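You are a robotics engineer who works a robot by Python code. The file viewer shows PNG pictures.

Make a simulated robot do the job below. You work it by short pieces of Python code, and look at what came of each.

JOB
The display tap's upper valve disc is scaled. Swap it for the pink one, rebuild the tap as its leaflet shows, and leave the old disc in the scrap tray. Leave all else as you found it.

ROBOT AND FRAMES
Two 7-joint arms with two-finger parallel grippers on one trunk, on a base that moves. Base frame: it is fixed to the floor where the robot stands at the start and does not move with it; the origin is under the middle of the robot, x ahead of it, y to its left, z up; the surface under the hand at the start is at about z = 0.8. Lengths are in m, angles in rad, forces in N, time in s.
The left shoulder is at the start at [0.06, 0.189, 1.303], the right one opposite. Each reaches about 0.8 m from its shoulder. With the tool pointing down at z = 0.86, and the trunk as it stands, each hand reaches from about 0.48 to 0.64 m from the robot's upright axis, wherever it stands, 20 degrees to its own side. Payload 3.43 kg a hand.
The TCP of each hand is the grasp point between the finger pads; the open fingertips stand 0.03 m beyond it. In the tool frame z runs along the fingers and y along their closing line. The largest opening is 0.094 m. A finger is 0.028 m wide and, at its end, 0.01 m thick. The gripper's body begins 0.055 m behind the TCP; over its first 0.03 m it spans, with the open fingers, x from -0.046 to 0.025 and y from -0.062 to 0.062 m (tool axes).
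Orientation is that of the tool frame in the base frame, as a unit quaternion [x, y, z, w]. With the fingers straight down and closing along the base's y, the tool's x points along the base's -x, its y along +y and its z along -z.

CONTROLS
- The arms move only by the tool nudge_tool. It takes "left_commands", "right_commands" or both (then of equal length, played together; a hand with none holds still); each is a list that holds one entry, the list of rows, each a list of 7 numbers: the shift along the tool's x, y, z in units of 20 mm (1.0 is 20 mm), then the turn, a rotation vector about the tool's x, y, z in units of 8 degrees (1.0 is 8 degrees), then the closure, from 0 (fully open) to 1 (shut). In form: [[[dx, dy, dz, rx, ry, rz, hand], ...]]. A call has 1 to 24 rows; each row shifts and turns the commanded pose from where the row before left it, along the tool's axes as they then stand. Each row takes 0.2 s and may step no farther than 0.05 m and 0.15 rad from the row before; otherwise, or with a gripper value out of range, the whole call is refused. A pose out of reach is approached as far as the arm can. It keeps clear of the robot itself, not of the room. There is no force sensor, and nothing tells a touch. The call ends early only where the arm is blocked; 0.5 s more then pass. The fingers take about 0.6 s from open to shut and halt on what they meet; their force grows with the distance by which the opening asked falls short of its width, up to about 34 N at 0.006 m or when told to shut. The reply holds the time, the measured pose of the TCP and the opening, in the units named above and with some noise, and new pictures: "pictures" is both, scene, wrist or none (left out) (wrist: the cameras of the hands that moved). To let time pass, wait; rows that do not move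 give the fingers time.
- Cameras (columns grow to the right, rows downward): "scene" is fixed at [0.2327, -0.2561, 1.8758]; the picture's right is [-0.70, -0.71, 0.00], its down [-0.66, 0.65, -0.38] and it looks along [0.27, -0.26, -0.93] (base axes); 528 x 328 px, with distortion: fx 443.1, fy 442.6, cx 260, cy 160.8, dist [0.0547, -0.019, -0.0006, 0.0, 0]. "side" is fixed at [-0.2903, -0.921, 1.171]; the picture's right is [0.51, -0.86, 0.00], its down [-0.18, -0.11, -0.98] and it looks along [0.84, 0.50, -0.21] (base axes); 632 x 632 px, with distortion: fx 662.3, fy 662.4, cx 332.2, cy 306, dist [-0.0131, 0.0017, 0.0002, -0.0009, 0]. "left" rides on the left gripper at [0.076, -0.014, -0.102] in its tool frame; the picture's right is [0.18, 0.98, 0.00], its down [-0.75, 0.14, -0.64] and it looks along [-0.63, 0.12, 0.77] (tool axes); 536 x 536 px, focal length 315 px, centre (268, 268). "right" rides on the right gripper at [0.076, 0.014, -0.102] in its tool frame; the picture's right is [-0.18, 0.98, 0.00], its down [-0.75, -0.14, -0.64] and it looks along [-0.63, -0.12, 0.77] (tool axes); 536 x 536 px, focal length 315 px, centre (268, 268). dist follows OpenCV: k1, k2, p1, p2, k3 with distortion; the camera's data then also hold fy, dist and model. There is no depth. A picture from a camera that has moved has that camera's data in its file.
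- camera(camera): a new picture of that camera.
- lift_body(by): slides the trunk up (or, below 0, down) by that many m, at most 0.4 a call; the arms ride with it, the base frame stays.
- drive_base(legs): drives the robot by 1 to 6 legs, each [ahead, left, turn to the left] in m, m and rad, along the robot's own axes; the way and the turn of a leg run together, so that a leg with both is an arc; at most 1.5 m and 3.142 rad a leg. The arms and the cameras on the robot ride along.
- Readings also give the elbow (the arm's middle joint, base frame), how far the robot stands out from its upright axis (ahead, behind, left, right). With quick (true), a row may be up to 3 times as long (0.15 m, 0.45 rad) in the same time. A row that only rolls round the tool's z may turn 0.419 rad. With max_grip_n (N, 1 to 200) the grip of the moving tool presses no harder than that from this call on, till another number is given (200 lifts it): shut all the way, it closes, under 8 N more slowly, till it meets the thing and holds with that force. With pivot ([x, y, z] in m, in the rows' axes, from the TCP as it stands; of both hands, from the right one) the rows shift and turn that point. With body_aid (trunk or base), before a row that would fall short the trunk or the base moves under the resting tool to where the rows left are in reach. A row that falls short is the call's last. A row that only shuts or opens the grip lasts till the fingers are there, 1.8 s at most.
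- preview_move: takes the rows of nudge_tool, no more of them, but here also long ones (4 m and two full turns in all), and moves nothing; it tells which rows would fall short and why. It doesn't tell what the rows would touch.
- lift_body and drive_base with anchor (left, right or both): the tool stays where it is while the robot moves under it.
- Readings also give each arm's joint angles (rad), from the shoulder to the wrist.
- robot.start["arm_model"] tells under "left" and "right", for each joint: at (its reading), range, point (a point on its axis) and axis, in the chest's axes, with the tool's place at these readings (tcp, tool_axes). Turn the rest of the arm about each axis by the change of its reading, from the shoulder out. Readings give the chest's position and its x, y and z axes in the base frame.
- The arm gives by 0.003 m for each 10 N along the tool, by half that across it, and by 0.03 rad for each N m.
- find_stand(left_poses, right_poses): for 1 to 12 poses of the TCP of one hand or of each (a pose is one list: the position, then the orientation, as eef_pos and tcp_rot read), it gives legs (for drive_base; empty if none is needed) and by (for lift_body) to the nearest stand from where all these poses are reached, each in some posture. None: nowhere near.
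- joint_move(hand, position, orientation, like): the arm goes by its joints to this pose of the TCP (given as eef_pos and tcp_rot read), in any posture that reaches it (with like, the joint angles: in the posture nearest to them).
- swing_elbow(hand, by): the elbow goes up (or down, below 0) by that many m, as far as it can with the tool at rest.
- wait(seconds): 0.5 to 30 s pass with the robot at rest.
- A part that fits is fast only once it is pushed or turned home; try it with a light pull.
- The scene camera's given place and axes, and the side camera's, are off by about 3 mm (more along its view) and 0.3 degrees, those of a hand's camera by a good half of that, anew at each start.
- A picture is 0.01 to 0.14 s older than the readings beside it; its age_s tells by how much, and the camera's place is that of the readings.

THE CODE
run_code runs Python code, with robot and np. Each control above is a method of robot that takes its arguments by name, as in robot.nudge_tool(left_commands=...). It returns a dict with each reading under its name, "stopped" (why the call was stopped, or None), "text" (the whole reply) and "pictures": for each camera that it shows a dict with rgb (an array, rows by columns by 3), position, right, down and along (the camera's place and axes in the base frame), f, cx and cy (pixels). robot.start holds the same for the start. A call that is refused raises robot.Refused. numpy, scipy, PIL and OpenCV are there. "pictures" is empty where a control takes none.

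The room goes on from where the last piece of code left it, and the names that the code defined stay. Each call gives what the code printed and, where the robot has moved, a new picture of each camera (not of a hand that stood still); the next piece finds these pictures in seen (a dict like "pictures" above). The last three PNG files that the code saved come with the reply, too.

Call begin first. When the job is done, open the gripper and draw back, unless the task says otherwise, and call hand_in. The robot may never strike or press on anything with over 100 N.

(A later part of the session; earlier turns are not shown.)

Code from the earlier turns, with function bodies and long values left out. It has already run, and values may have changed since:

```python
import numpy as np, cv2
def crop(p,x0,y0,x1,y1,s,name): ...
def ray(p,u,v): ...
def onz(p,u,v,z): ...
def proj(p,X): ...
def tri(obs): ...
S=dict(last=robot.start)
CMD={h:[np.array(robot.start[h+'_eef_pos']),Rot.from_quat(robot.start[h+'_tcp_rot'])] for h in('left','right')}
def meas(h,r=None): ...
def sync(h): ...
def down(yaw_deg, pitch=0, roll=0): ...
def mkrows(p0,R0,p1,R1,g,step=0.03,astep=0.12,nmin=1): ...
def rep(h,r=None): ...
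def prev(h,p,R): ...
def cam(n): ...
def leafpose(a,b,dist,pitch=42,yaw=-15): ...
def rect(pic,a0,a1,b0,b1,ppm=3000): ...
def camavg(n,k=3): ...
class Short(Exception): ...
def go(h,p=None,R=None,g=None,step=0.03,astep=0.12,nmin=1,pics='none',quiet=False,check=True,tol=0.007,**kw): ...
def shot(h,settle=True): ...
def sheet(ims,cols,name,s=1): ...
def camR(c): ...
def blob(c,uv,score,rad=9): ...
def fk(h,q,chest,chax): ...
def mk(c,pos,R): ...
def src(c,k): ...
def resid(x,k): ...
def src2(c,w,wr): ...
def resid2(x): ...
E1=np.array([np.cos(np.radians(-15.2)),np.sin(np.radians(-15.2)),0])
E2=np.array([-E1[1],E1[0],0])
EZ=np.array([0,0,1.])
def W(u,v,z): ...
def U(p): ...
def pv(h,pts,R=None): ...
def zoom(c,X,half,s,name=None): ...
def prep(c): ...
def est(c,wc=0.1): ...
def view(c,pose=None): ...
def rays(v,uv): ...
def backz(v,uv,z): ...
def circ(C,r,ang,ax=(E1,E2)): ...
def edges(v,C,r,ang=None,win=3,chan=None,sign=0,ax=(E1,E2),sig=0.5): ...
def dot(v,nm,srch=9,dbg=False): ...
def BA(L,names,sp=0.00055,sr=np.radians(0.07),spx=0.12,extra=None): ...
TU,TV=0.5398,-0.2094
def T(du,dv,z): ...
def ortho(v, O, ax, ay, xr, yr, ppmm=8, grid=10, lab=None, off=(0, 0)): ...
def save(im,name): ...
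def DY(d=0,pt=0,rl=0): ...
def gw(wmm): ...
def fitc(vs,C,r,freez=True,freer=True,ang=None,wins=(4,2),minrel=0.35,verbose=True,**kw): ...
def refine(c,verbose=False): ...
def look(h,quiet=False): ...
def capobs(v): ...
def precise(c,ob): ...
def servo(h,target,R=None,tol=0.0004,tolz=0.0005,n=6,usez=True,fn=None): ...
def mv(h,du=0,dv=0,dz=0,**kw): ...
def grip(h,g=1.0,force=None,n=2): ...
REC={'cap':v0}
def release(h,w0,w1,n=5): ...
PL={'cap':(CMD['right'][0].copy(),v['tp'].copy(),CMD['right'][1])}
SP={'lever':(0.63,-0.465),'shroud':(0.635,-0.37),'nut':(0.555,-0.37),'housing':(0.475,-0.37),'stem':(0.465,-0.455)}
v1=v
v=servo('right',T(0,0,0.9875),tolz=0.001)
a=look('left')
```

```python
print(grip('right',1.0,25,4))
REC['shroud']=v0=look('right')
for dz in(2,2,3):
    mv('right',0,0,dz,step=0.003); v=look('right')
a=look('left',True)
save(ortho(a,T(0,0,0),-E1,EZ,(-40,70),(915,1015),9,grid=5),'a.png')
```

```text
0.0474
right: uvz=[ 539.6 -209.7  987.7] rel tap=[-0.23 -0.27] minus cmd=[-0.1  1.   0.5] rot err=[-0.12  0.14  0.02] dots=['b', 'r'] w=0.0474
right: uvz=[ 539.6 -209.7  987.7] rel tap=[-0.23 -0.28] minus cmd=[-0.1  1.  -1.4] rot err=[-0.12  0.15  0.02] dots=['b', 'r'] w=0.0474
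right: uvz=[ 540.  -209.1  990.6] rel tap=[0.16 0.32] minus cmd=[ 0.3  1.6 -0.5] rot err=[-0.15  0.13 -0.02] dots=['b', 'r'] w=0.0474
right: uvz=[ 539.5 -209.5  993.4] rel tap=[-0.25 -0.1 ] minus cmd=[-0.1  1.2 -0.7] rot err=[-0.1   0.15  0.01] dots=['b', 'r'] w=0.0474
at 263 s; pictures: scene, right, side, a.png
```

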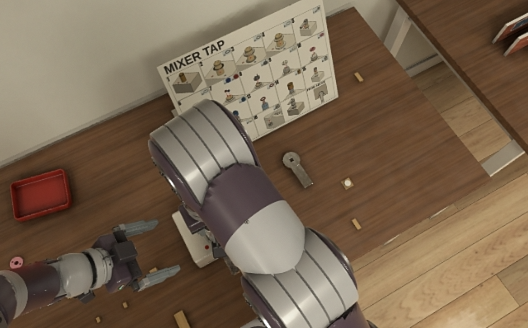

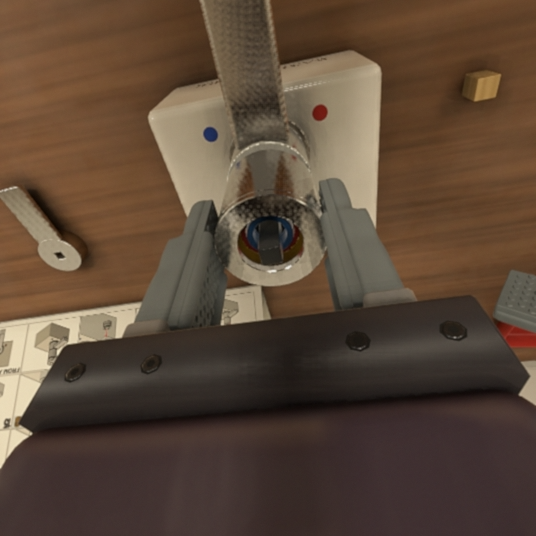

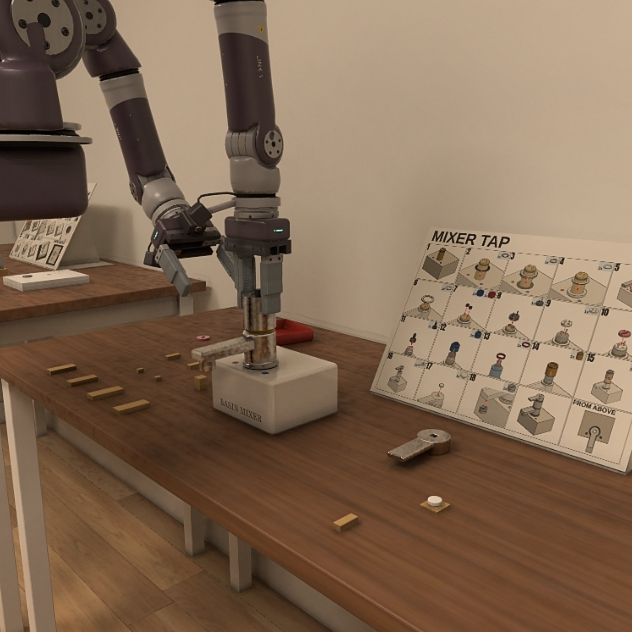

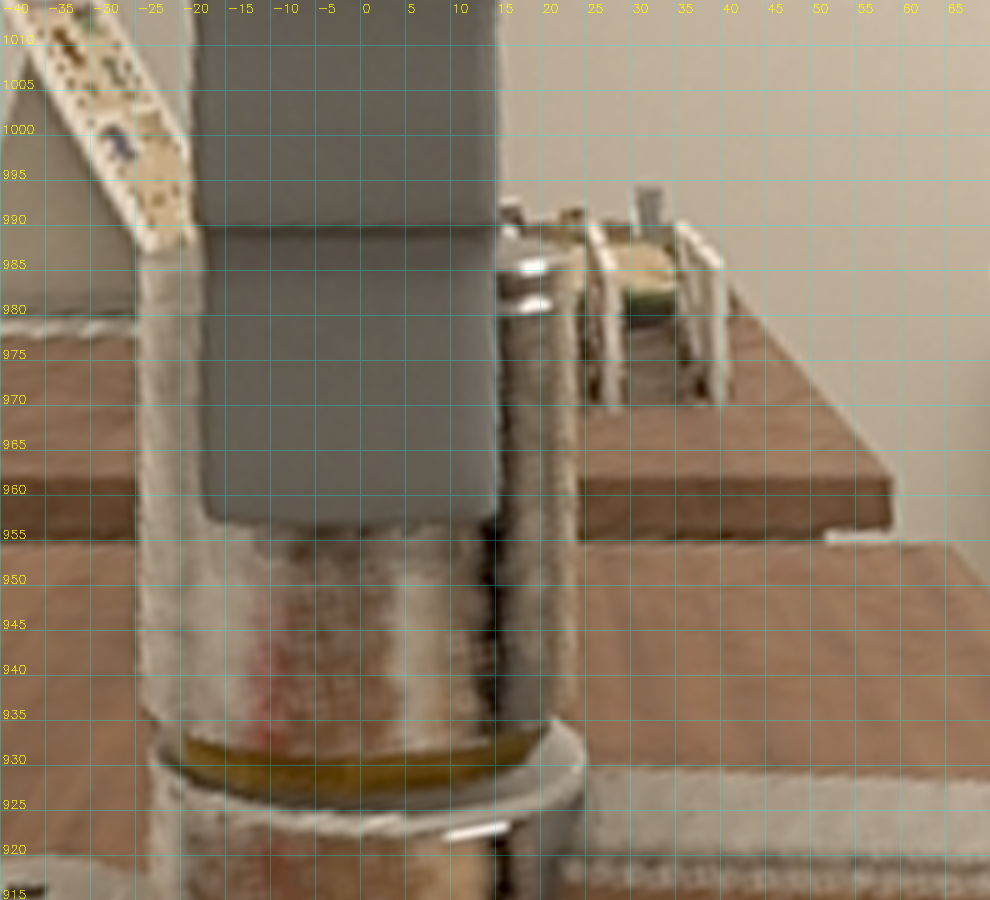

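```python
def zmove(h,dz,ref,stp=8,gain=0.6,lagmax=4.0,dead=0.25):
    # straight up/down in steps, steering sideways onto ref (world xy of the TCP)
    n=int(np.ceil(abs(dz)/stp)); v=look(h,True)
    for i in range(n):
        e=U(np.array([ref[0],ref[1],0])-v['tp']*[1,1,0])*1000
        e=np.where(np.abs(e)>dead,e,0)
        mv(h,e[0]*gain,e[1]*gain,dz/n,step=0.004); v=look(h,True)
        lag=U(v['tp']-CMD[h][0])*1000
        print(f"  z={v['tp'][2]*1000:.1f} off={np.round(U(v['tp']*[1,1,0]-[ref[0],ref[1],0])[:2]*1000,2)} minus cmd={np.round(lag,1)} rot={np.round(U(np.degrees((v['tR']*CMD[h][1].inv()).as_rotvec())),2)} {list(v['c']['ob'])} w={v['w']}")
        if abs(lag[2])>lagmax: print('  LAG, stop'); break
    return v
def setdown(name,ztouch,w1,h='right'):
    go(h,W(*SP[name],CMD[h][0][2]),quiet=True)
    go(h,W(*SP[name],ztouch+0.025),quiet=True)
    go(h,W(*SP[name],ztouch+0.006),step=0.006,quiet=True); v=look(h)
    for dz in(-3,-2,-1.5):
        mv(h,0,0,dz,step=0.003); v=look(h)
    return v
v=zmove('right',68,REC['shroud']['tp'],stp=9)
a=look('left',True); NUT_L=a
save(ortho(a,T(0,0,0),-E1,EZ,(-40,70),(915,1015),9,grid=5),'a.png')
```

```text
z=1001.7 off=[-0.66  0.2 ] minus cmd=[-0.8  1.2 -0.9] rot=[-0.12  0.14  0.01] ['b', 'r'] w=0.0474
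  z=1009.8 off=[0.84 0.63] minus cmd=[ 0.3  1.6 -1.3] rot=[-0.09  0.14 -0.  ] ['b', 'r'] w=0.0474
  z=1019.5 off=[0.41 0.41] minus cmd=[ 0.4  1.8 -0.2] rot=[-0.08  0.13  0.  ] ['b', 'r'] w=0.0474
  z=1027.6 off=[0.39 0.37] minus cmd=[ 0.6  2.  -0.6] rot=[-0.13  0.12  0.04] ['b', 'r'] w=0.0474
  z=1036.6 off=[-0.35  0.08] minus cmd=[ 0.1  1.9 -0.1] rot=[-0.11  0.11  0.03] ['b', 'r'] w=0.0474
  z=1044.4 off=[ 0.88 -0.15] minus cmd=[ 1.1  1.7 -0.7] rot=[-0.12  0.15  0.03] ['b', 'r'] w=0.0474
  z=1052.0 off=[0.24 0.09] minus cmd=[ 1.   1.9 -1.6] rot=[-0.12  0.1   0.01] ['b'] w=0.0474
  z=1061.2 off=[-1.22  0.18] minus cmd=[-0.4  2.  -1. ] rot=[-0.14  0.14  0.02] ['b', 'r'] w=0.0474
at 276 s; pictures: scene, right, side, a.png
```

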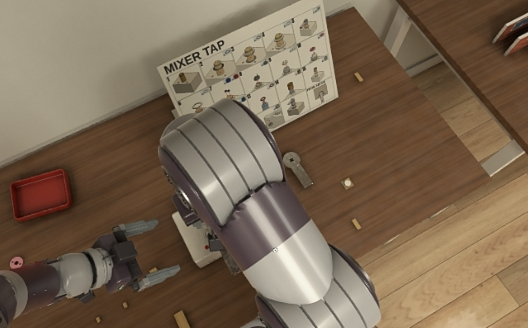

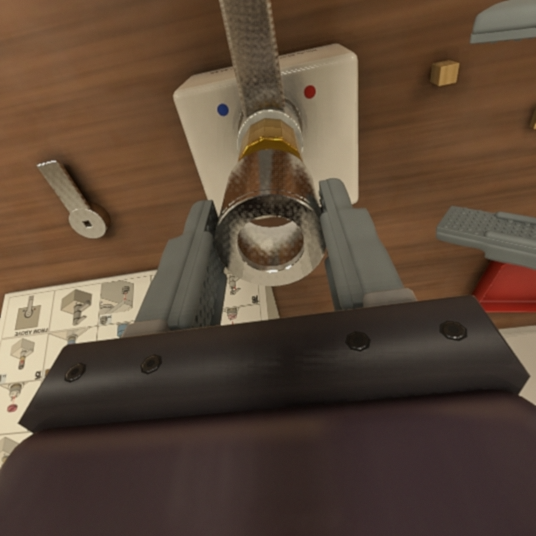

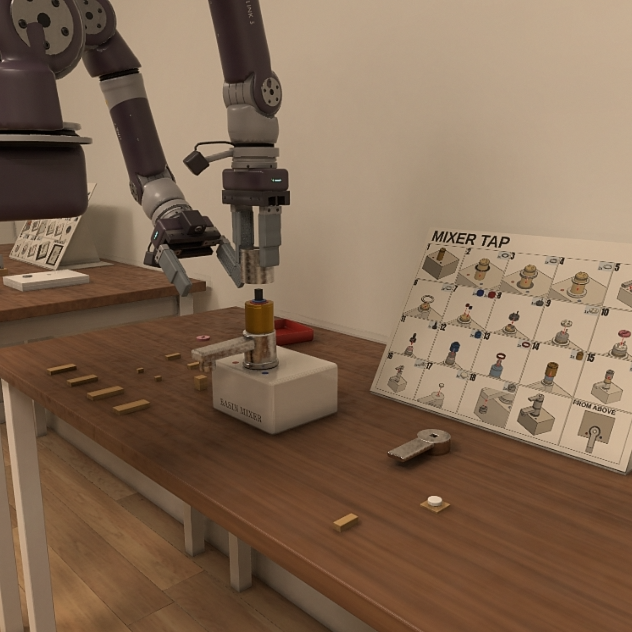

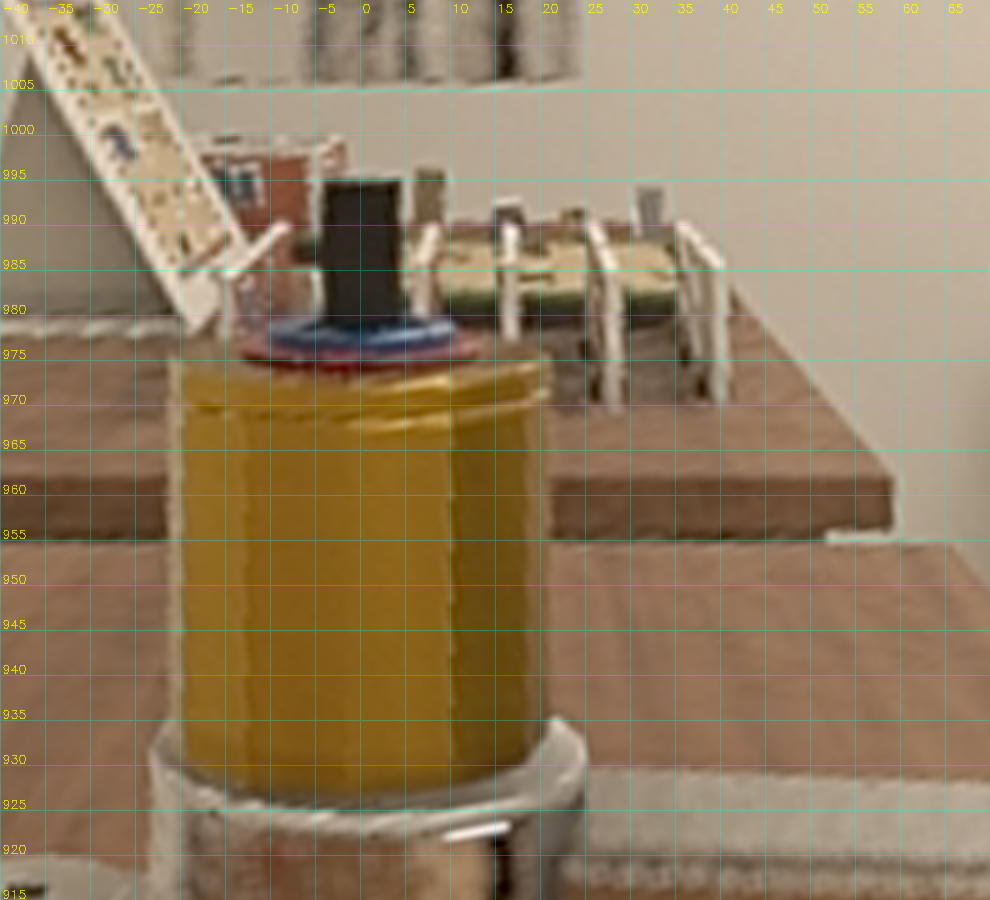

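```python
mv('right',0,0,8)
v=setdown('shroud',0.8553,62)
PL['shroud']=(CMD['right'][0].copy(),v['tp'].copy(),CMD['right'][1]); v1=v
print(release('right',46,63,8))
v=look('right')
sheet([v1['rgb'][100:320,160:380],v['rgb'][100:320,160:380]],2,'a.png',3)
go('right',W(*SP['shroud'],0.93),step=0.015,quiet=True)
go('right',W(*SP['shroud'],1.06),quiet=True)
go('right',T(0,0,1.06),quiet=True,g=gw(58))
v=servo('right',T(0,0,1.04),tol=0.0007,tolz=0.002); NUT0=v
save(ortho(v,T(0,0,0.9755),-E2,E1,(-35,35),(-45,30),12,grid=5),'b.png')
```

```text
right: uvz=[ 634.9 -369.7  859.3] rel tap=[  95.09 -160.29] minus cmd=[-0.1  0.3 -2. ] rot err=[-0.04  0.12 -0.03] dots=[] w=0.0474
right: uvz=[ 634.  -369.   856.6] rel tap=[  94.2  -159.62] minus cmd=[-1.   1.  -1.7] rot err=[-0.03  0.06 -0.04] dots=[] w=0.0474
right: uvz=[ 634.9 -368.7  854.9] rel tap=[  95.07 -159.28] minus cmd=[-0.1  1.3 -1.4] rot err=[-0.05  0.09 -0.02] dots=[] w=0.0474
right: uvz=[ 634.7 -368.7  854.7] rel tap=[  94.87 -159.28] minus cmd=[-0.3  1.3 -0.1] rot err=[-0.12  0.14  0.01] dots=[] w=0.0474
0.0632
right: uvz=[ 634.1 -368.9  854. ] rel tap=[  94.27 -159.51] minus cmd=[-0.9  1.1 -0.8] rot err=[-0.03  0.3   0.01] dots=[] w=0.0632
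right servo 1: err=[-0.03  0.09 -0.87] uvz=[ 539.8 -209.3 1039.1] minus cmd=[ 2.   1.7 -0.2] rot err=[-0.01  0.31 -0.01] dots=['b'] w=0.0581
at 295 s; pictures: scene, right, side, a.png, b.png
```

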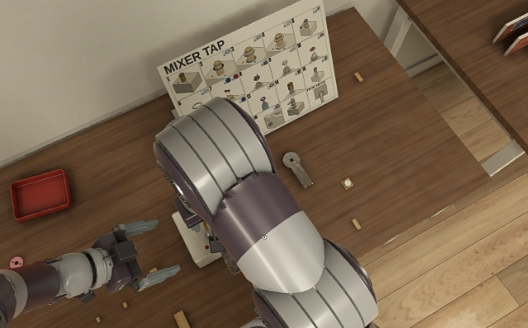

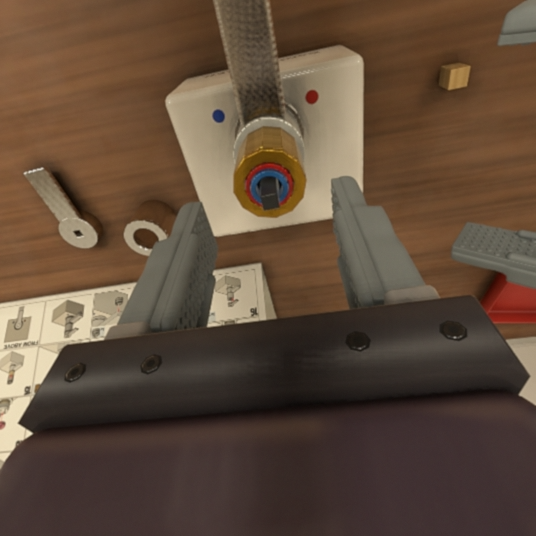

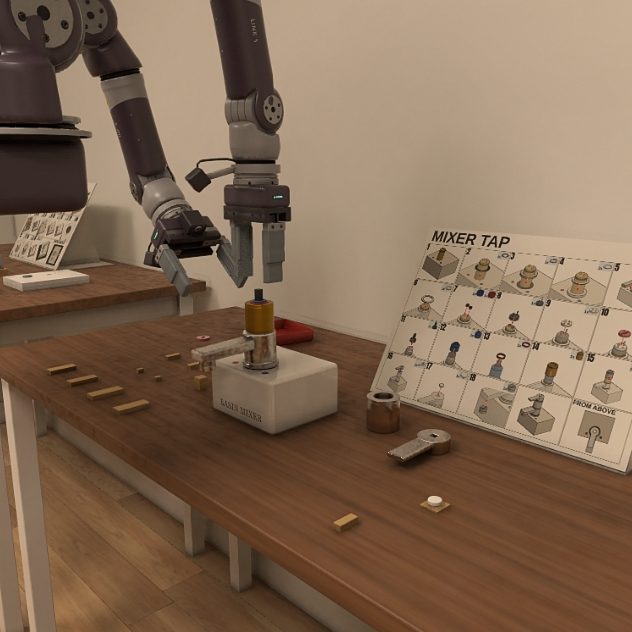

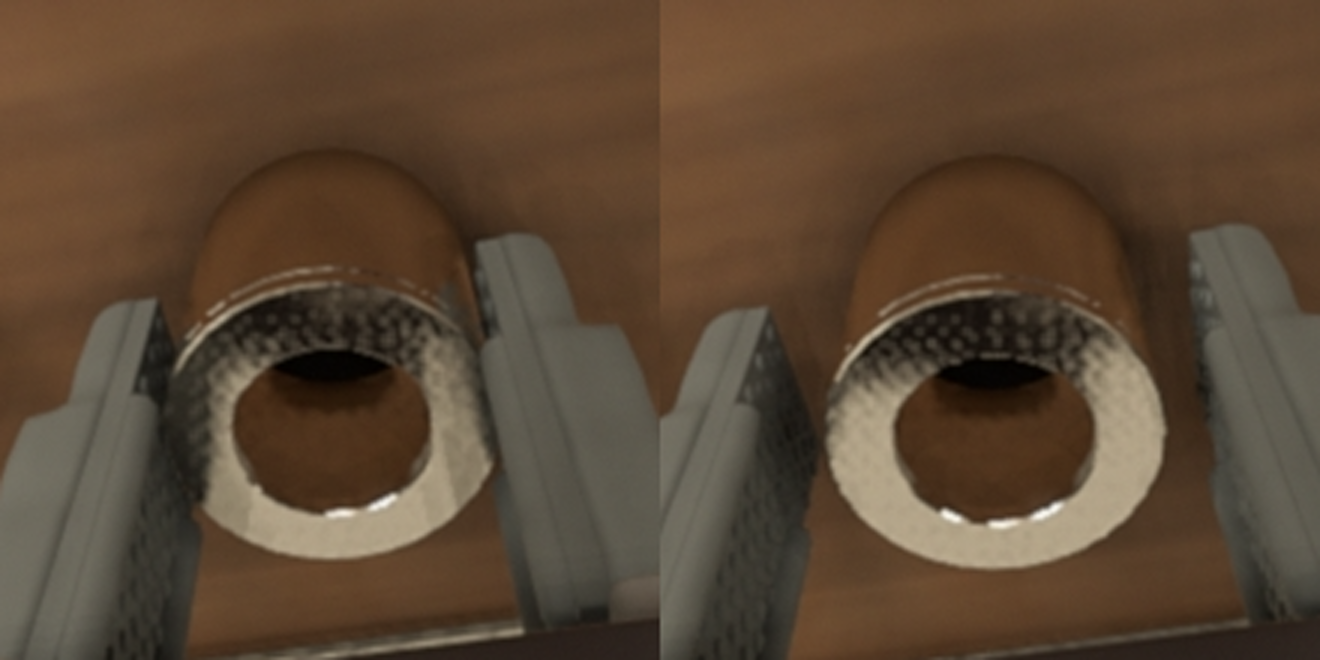

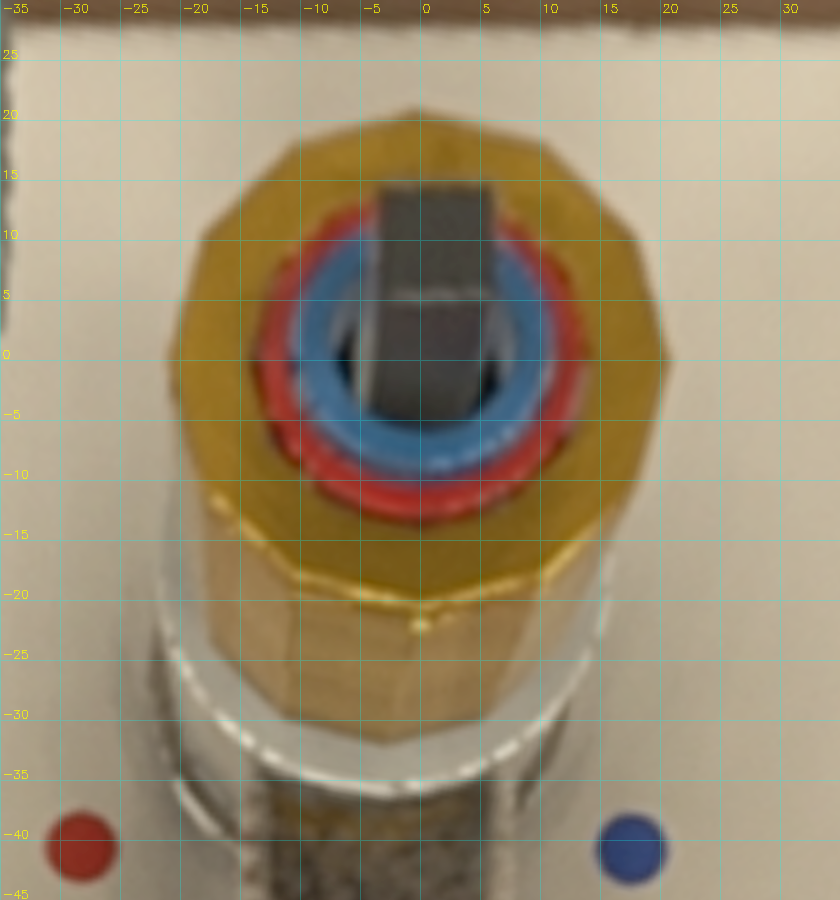

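```python
go('right',R=DY(-15),quiet=True)
mv('right',0,0,-57,step=0.01)
v=servo('right',T(0,0,0.982),tolz=0.001)
print(grip('right',1.0,25,4))
REC['nut']=v0=look('right'); a0=look('left',True)
for dz in(2,1.5):
    mv('right',0,0,dz,step=0.003); v=look('right')
a=look('left',True)
sheet([ortho(x,T(0,0,0),-E1,EZ,(-35,35),(915,1005),10,grid=5) for x in(a0,a)],2,'a.png')
```

```text
right servo 3: err=[-0.05  0.05  0.34] uvz=[ 539.7 -209.4  982.3] minus cmd=[-0.5  1.2 -1. ] rot err=[-0.08  0.25  0.21] dots=['b', 'r'] w=0.0581
0.0409
right: uvz=[ 539.5 -209.8  981.8] rel tap=[-0.29 -0.36] minus cmd=[-0.7  0.8 -1.5] rot err=[0.05 0.35 0.22] dots=['b', 'r'] w=0.0409
right: uvz=[ 539.5 -209.8  981.9] rel tap=[-0.26 -0.36] minus cmd=[-0.7  0.8 -3.4] rot err=[0.07 0.43 0.19] dots=['b', 'r'] w=0.0409
right: uvz=[ 539.5 -209.8  982. ] rel tap=[-0.26 -0.35] minus cmd=[-0.7  0.9 -4.8] rot err=[0.06 0.45 0.22] dots=['b', 'r'] w=0.0405
at 306 s; pictures: scene, right, side, a.png
```

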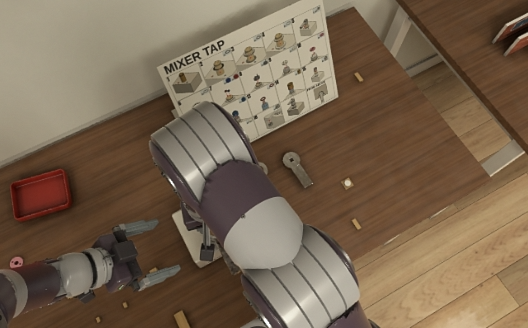

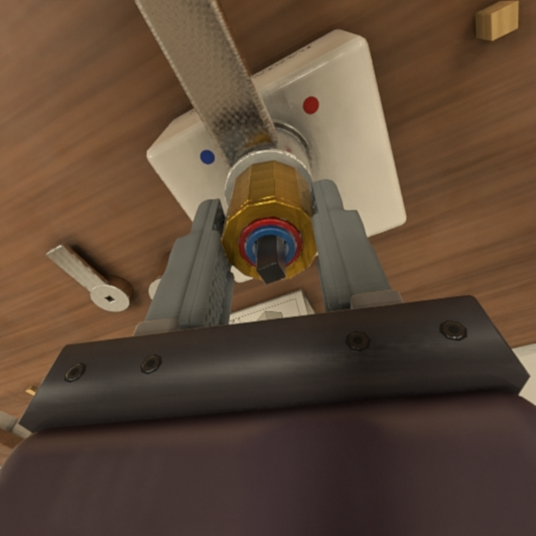

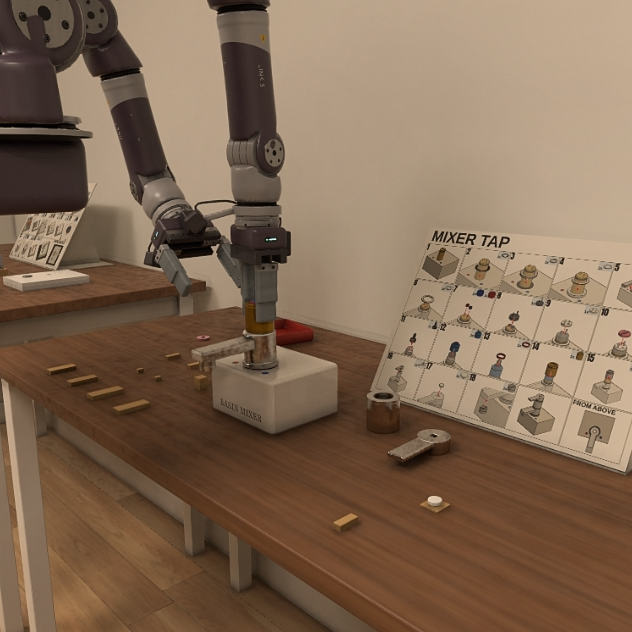

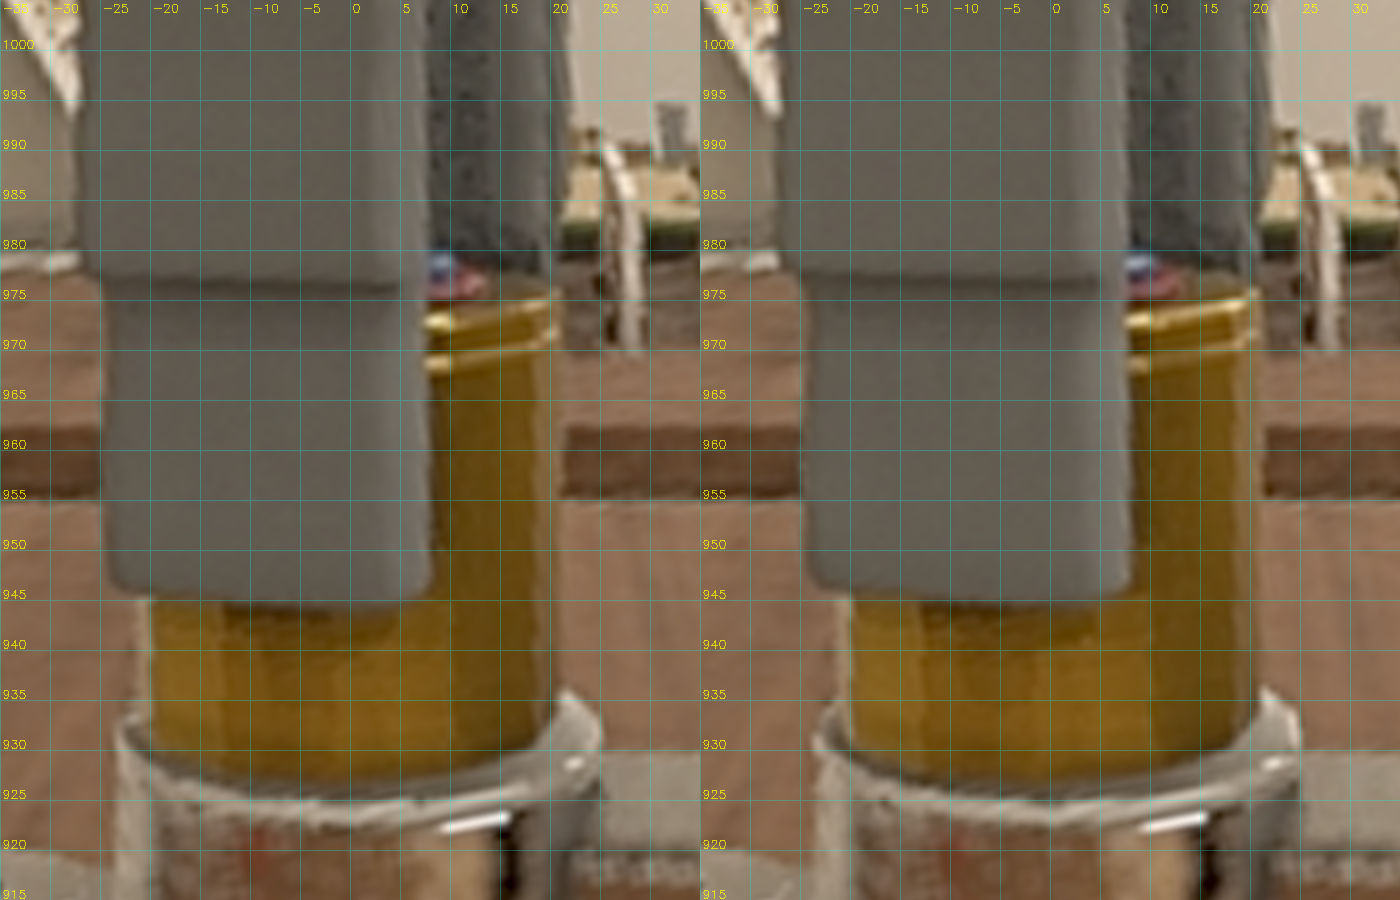

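```python
mv('right',0,0,-4.3)
print(grip('right',1.0,34,2))
v=look('right'); ims=[ortho(v,T(0,0,0.9755),-E2,E1,(-30,30),(-40,30),8,grid=10)]
for y in(-10,-3,5):
    go('right',R=DY(y),astep=0.05,quiet=True); v=look('right'); ims.append(ortho(v,T(0,0,0.9755),-E2,E1,(-30,30),(-40,30),8,grid=10))
sheet(ims,4,'a.png')
a=look('left',True)
sheet([ortho(x,T(0,0,0),-E1,EZ,(-35,35),(915,1005),10,grid=5) for x in(a0,a)],2,'b.png')
```

```text
0.0406
right: uvz=[ 539.5 -209.7  981.9] rel tap=[-0.28 -0.3 ] minus cmd=[-0.7  0.9 -0.6] rot err=[-0.09  0.11  0.24] dots=['b', 'r'] w=0.0406
right: uvz=[ 539.6 -209.8  982.1] rel tap=[-0.18 -0.38] minus cmd=[-0.6  0.8 -0.4] rot err=[0.05 0.28 0.22] dots=['b', 'r'] w=0.0406
right: uvz=[ 539.7 -209.8  982.2] rel tap=[-0.11 -0.37] minus cmd=[-0.5  0.8 -0.3] rot err=[-0.    0.24 -0.22] dots=['b', 'r'] w=0.0406
right: uvz=[ 539.9 -209.7  982.3] rel tap=[ 0.07 -0.34] minus cmd=[-0.3  0.9 -0.2] rot err=[-0.05  0.36 -0.17] dots=['b', 'r'] w=0.0406
at 313 s; pictures: scene, right, side, a.png, b.png
```

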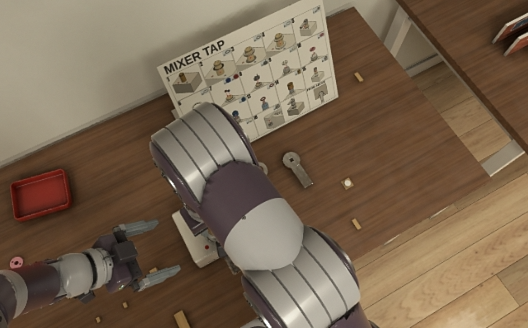

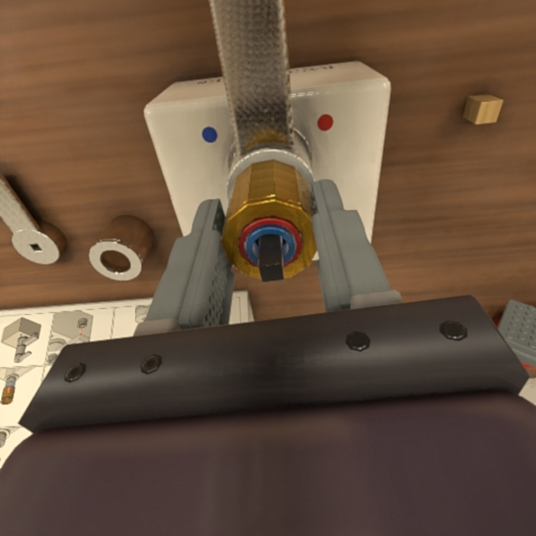

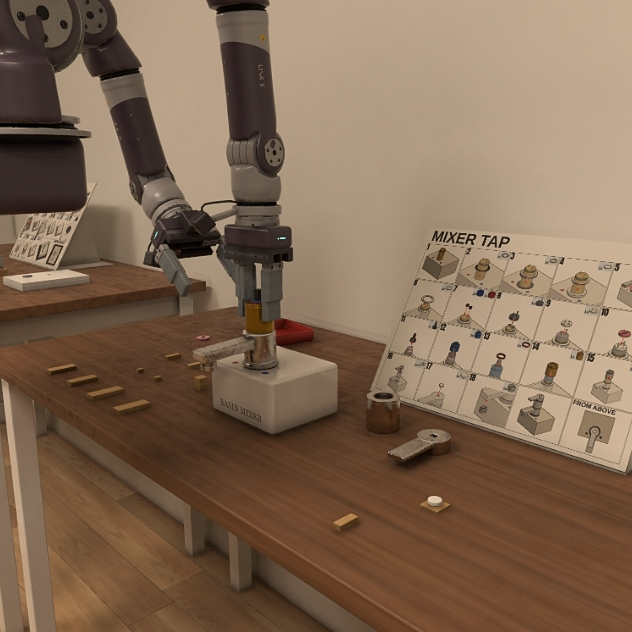

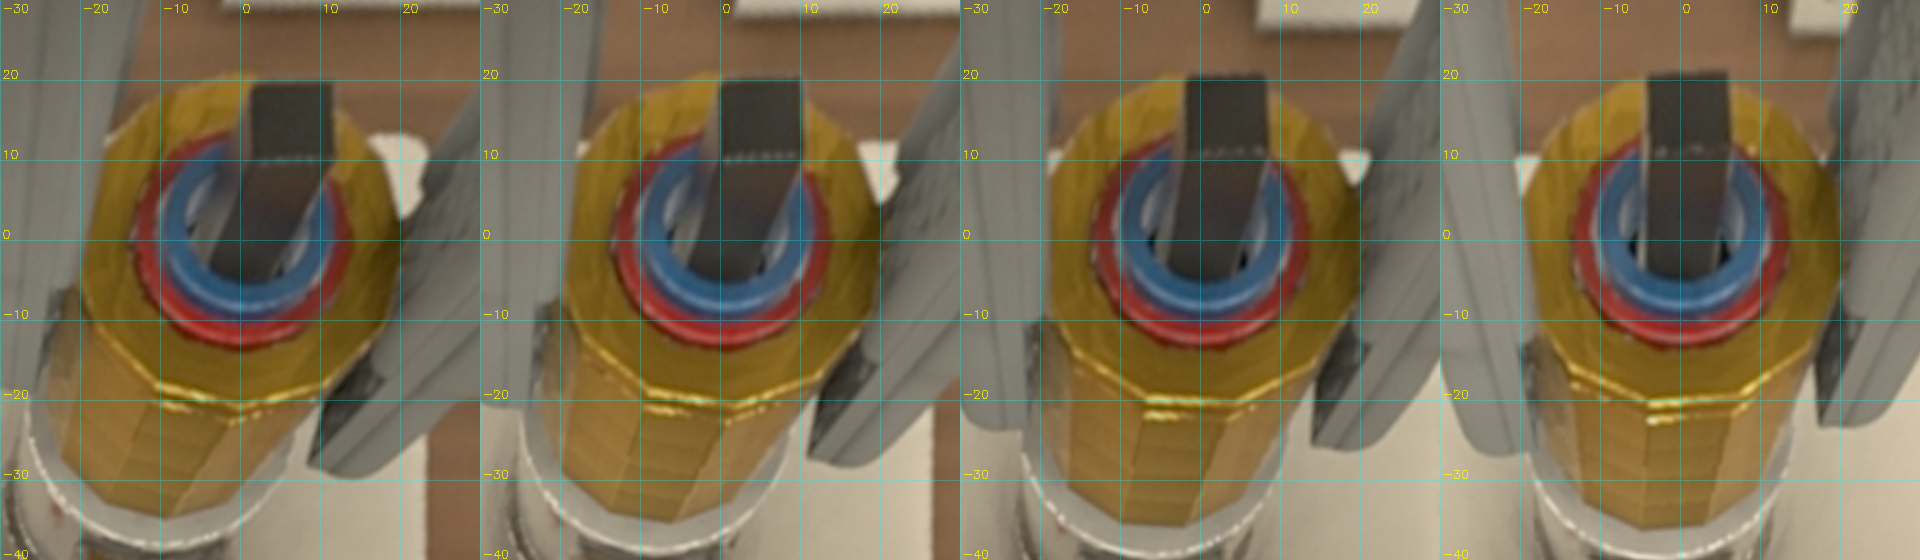

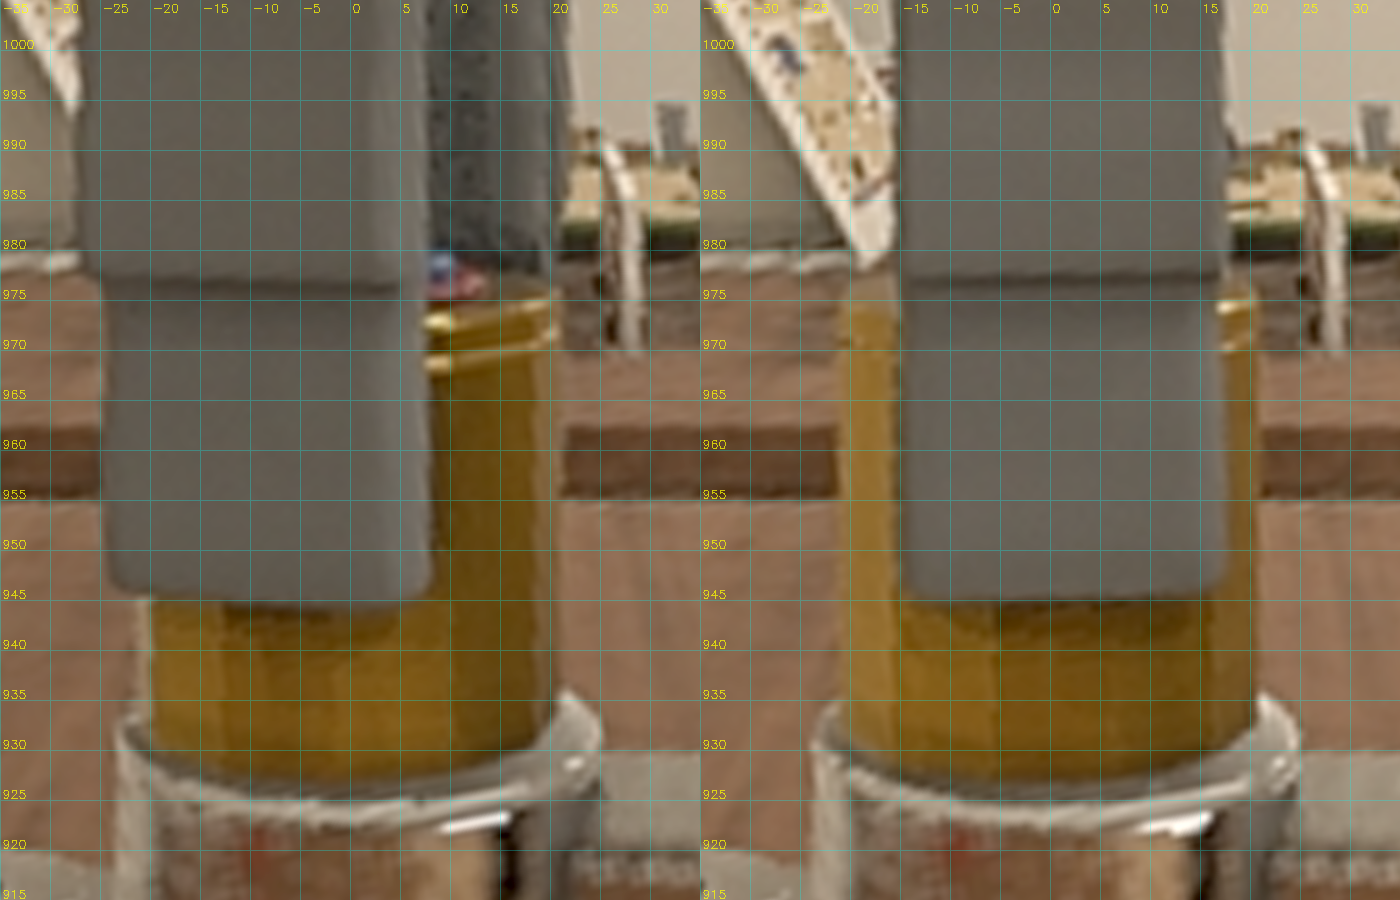

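```python
mv('right',0,0,1.2)
NL=[]
for y in(25,45,65,85,105,135):
    go('right',R=DY(y),astep=0.1,quiet=True); print(y,end=' '); v=look('right'); NL.append((y,v))
    lag=(v['tp']-CMD['right'][0])[2]*1000
    if lag>-1.2: mv('right',0,0,lag+1.7)
    if abs(np.degrees((v['tR']*CMD['right'][1].inv()).as_rotvec())[2])>1.5: print('stiff'); break
a=look('left',True)
sheet([ortho(x,T(0,0,0),-E1,EZ,(-35,35),(915,1005),10,grid=5) for x in(a0,a)],2,'b.png')
print(S['last']['right_joint angles'])
```

```text
25 right: uvz=[ 540.1 -209.7  982.5] rel tap=[ 0.26 -0.28] minus cmd=[-0.2  0.9 -1.2] rot err=[-0.15  0.27  0.04] dots=['b', 'r'] w=0.0406
45 right: uvz=[ 540.2 -209.5  982.4] rel tap=[ 0.36 -0.14] minus cmd=[-0.1  1.1 -1.3] rot err=[-0.21  0.19  0.02] dots=['b'] w=0.0406
65 right: uvz=[ 540.3 -209.4  982.1] rel tap=[0.51 0.04] minus cmd=[ 0.1  1.2 -1.6] rot err=[-0.24  0.12  0.  ] dots=['b'] w=0.0406
85 right: uvz=[ 540.3 -209.2  982.4] rel tap=[0.46 0.2 ] minus cmd=[ 0.   1.4 -1.3] rot err=[-0.24  0.02 -0.04] dots=['b'] w=0.0406
105 right: uvz=[ 540.1 -209.1  982.7] rel tap=[0.28 0.32] minus cmd=[-0.1  1.5 -0.9] rot err=[-0.25 -0.08  0.16] dots=['b'] w=0.0406
135 right: uvz=[ 539.8 -208.9  982.4] rel tap=[0.02 0.48] minus cmd=[-0.4  1.7 -2.1] rot err=[-0.12 -0.14  0.14] dots=['b'] w=0.0406
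[-0.141, 0.747, 0.429, 1.861, -0.021, 0.099, -2.187]
at 325 s; pictures: scene, right, side, b.png
```

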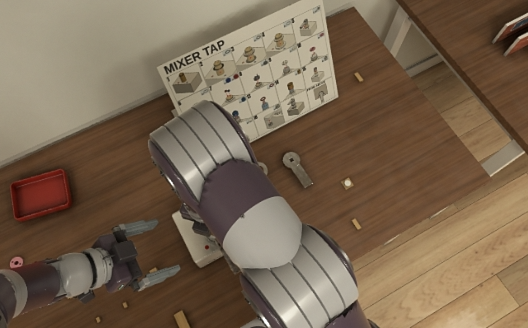

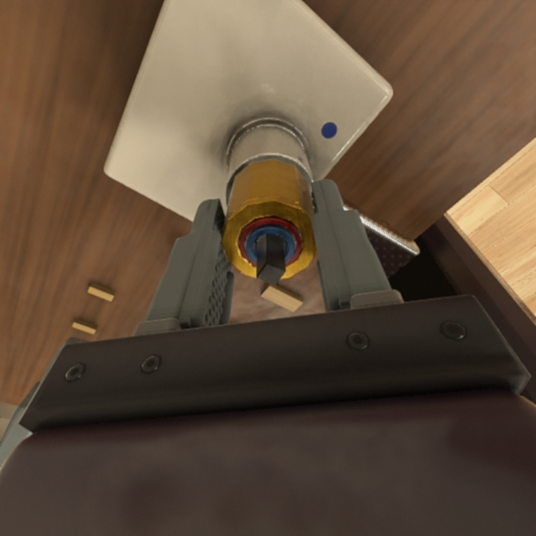

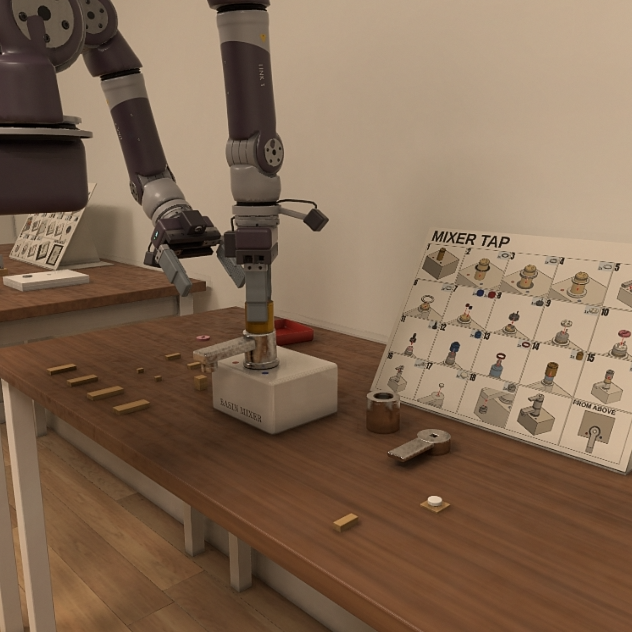

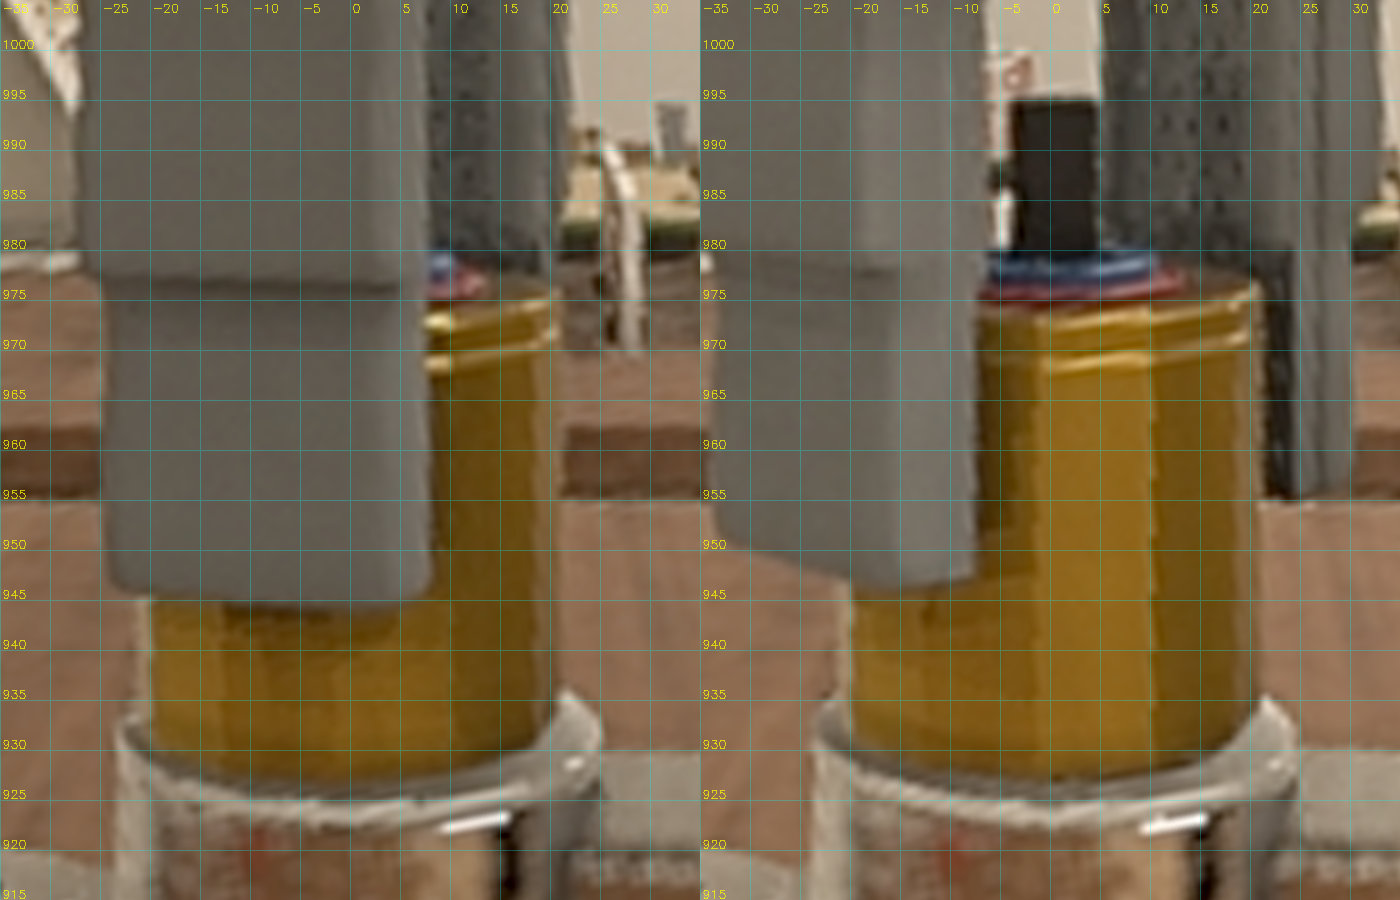

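```python
def shift(va,vb,xr,yr,O=None,ax=None,ay=EZ,pp=10):
    O=T(0,0,0) if O is None else O; ax=-E1 if ax is None else ax
    A=ortho(va,O,ax,ay,xr,yr,pp,grid=0).astype(float); best=[]
    def f(d):
        B=ortho(vb,O+ax*d[0]*1e-3+ay*d[1]*1e-3,ax,ay,xr,yr,pp,grid=0).astype(float)
        a_=A-A.mean((0,1)); b_=B-B.mean((0,1)); return 1-(a_*b_).sum()/np.sqrt((a_**2).sum()*(b_**2).sum())
    from scipy.optimize import minimize
    s=minimize(f,[0,0],method='Nelder-Mead',options=dict(initial_simplex=[[0,0],[.5,0],[0,.5]],xatol=0.02,fatol=1e-5))
    return np.round(s.x,2),round(s.fun,3)
for ref in(a0,NUT_L):
    print('nut top',shift(ref,a,(9,19),(966,975.5)),'ring',shift(ref,a,(5,22),(919,925)),'nut bottom',shift(ref,a,(-10,15),(925.5,932)),'base',shift(ref,a,(-20,25),(870,890)))
sheet([ortho(x,T(0,0,0),-E1,EZ,(-5,30),(960,1000),20,grid=5) for x in(NUT_L,a)],2,'b.png')
```

```text
nut top (array([0.23, 0.47]), np.float64(0.153)) ring (array([-0.29, -0.12]), np.float64(0.025)) nut bottom (array([ 0.63, -0.04]), np.float64(0.06)) base (array([-0.46, -0.03]), np.float64(0.111))
nut top (array([-0.02,  0.63]), np.float64(0.158)) ring (array([-0.6 , -0.01]), np.float64(0.033)) nut bottom (array([0.39, 0.13]), np.float64(0.078)) base (array([-0.4 ,  0.02]), np.float64(0.084))
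at 325 s; pictures: b.png
```

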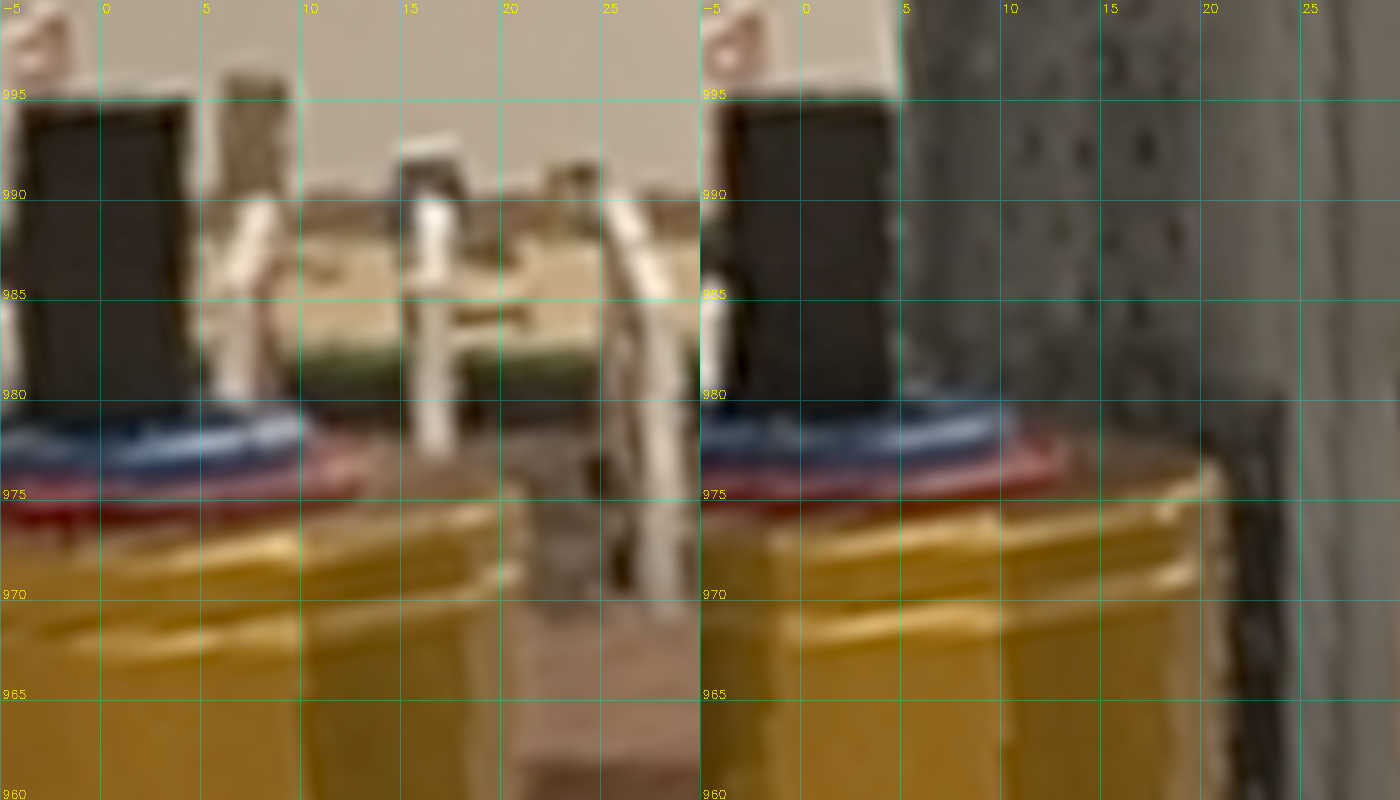

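```python
TURN=150
def back(y,ztcp,wopen=52):
    release('right',40,wopen,3)
    go('right',R=DY(y+ (45 if y<0 else -45)),astep=0.14,quiet=True)
    v=servo('right',T(-0.0002,-0.0002,ztcp),tolz=0.0006,n=4)
    go('right',R=DY(y),astep=0.14,quiet=True)
    return v
def unscrew(y0,y1,stp=30):
    global TURN
    grip('right',1.0,34,4); v=look('right',True); z0=v['tp'][2]; lag0=(v['tp']-CMD['right'][0])[2]*1000
    mv('right',0,0,1.5); out=[]
    for y in np.arange(y0+stp,y1+1,stp):
        go('right',R=DY(y),astep=0.12,quiet=True); TURN+=stp; v=look('right',True)
        lag=(v['tp']-CMD['right'][0])[2]*1000; rz=np.degrees((v['tR']*CMD['right'][1].inv()).as_rotvec())[2]
        print(f"  turn {TURN} rise {1000*(v['tp'][2]-z0):.2f} lag {lag:.1f} rz {rz:.1f} w {v['w']} off {np.round((U(v['tp'])[:2]-[TU,TV])*1000,1)}")
        if abs(rz)>1.5: break
        if lag>-1.3: mv('right',0,0,1.0)
        if v['tp'][2]-z0>0.0025: print('free?'); break
    return v
mv('right',0,0,-1.5)
back(-45,0.9825)
v=unscrew(-45,135)
a=look('left',True); print(shift(NUT_L,a,(2,18),(966,975.5)))
sheet([ortho(x,T(0,0,0),-E1,EZ,(-35,35),(915,1005),10,grid=5) for x in(NUT_L,a)],2,'b.png')
```

```text
right servo 1: err=[-0.19  0.04 -0.02] uvz=[ 539.4 -209.6  982.5] minus cmd=[ 0.2  1.1 -1.8] rot err=[ 0.05  0.36 -0.03] dots=['b', 'r'] w=0.0518
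  turn 180 rise 0.16 lag -2.3 rz 0.3 w 0.0407 off [-1.4  0.1]
  turn 210 rise 0.81 lag -1.6 rz -0.1 w 0.0407 off [-1.1 -0.7]
  turn 240 rise 1.12 lag -1.3 rz 0.1 w 0.0407 off [-0.9 -1.3]
  turn 270 rise 0.88 lag -1.6 rz -0.1 w 0.0407 off [ 0.1 -1.4]
  turn 300 rise 0.99 lag -1.5 rz -0.2 w 0.0407 off [ 0.6 -1.1]
  turn 330 rise 0.61 lag -1.8 rz 0.2 w 0.0407 off [ 0.8 -0.6]
(array([0.15, 1.65]), np.float64(0.226))
at 347 s; pictures: scene, side, b.png
```

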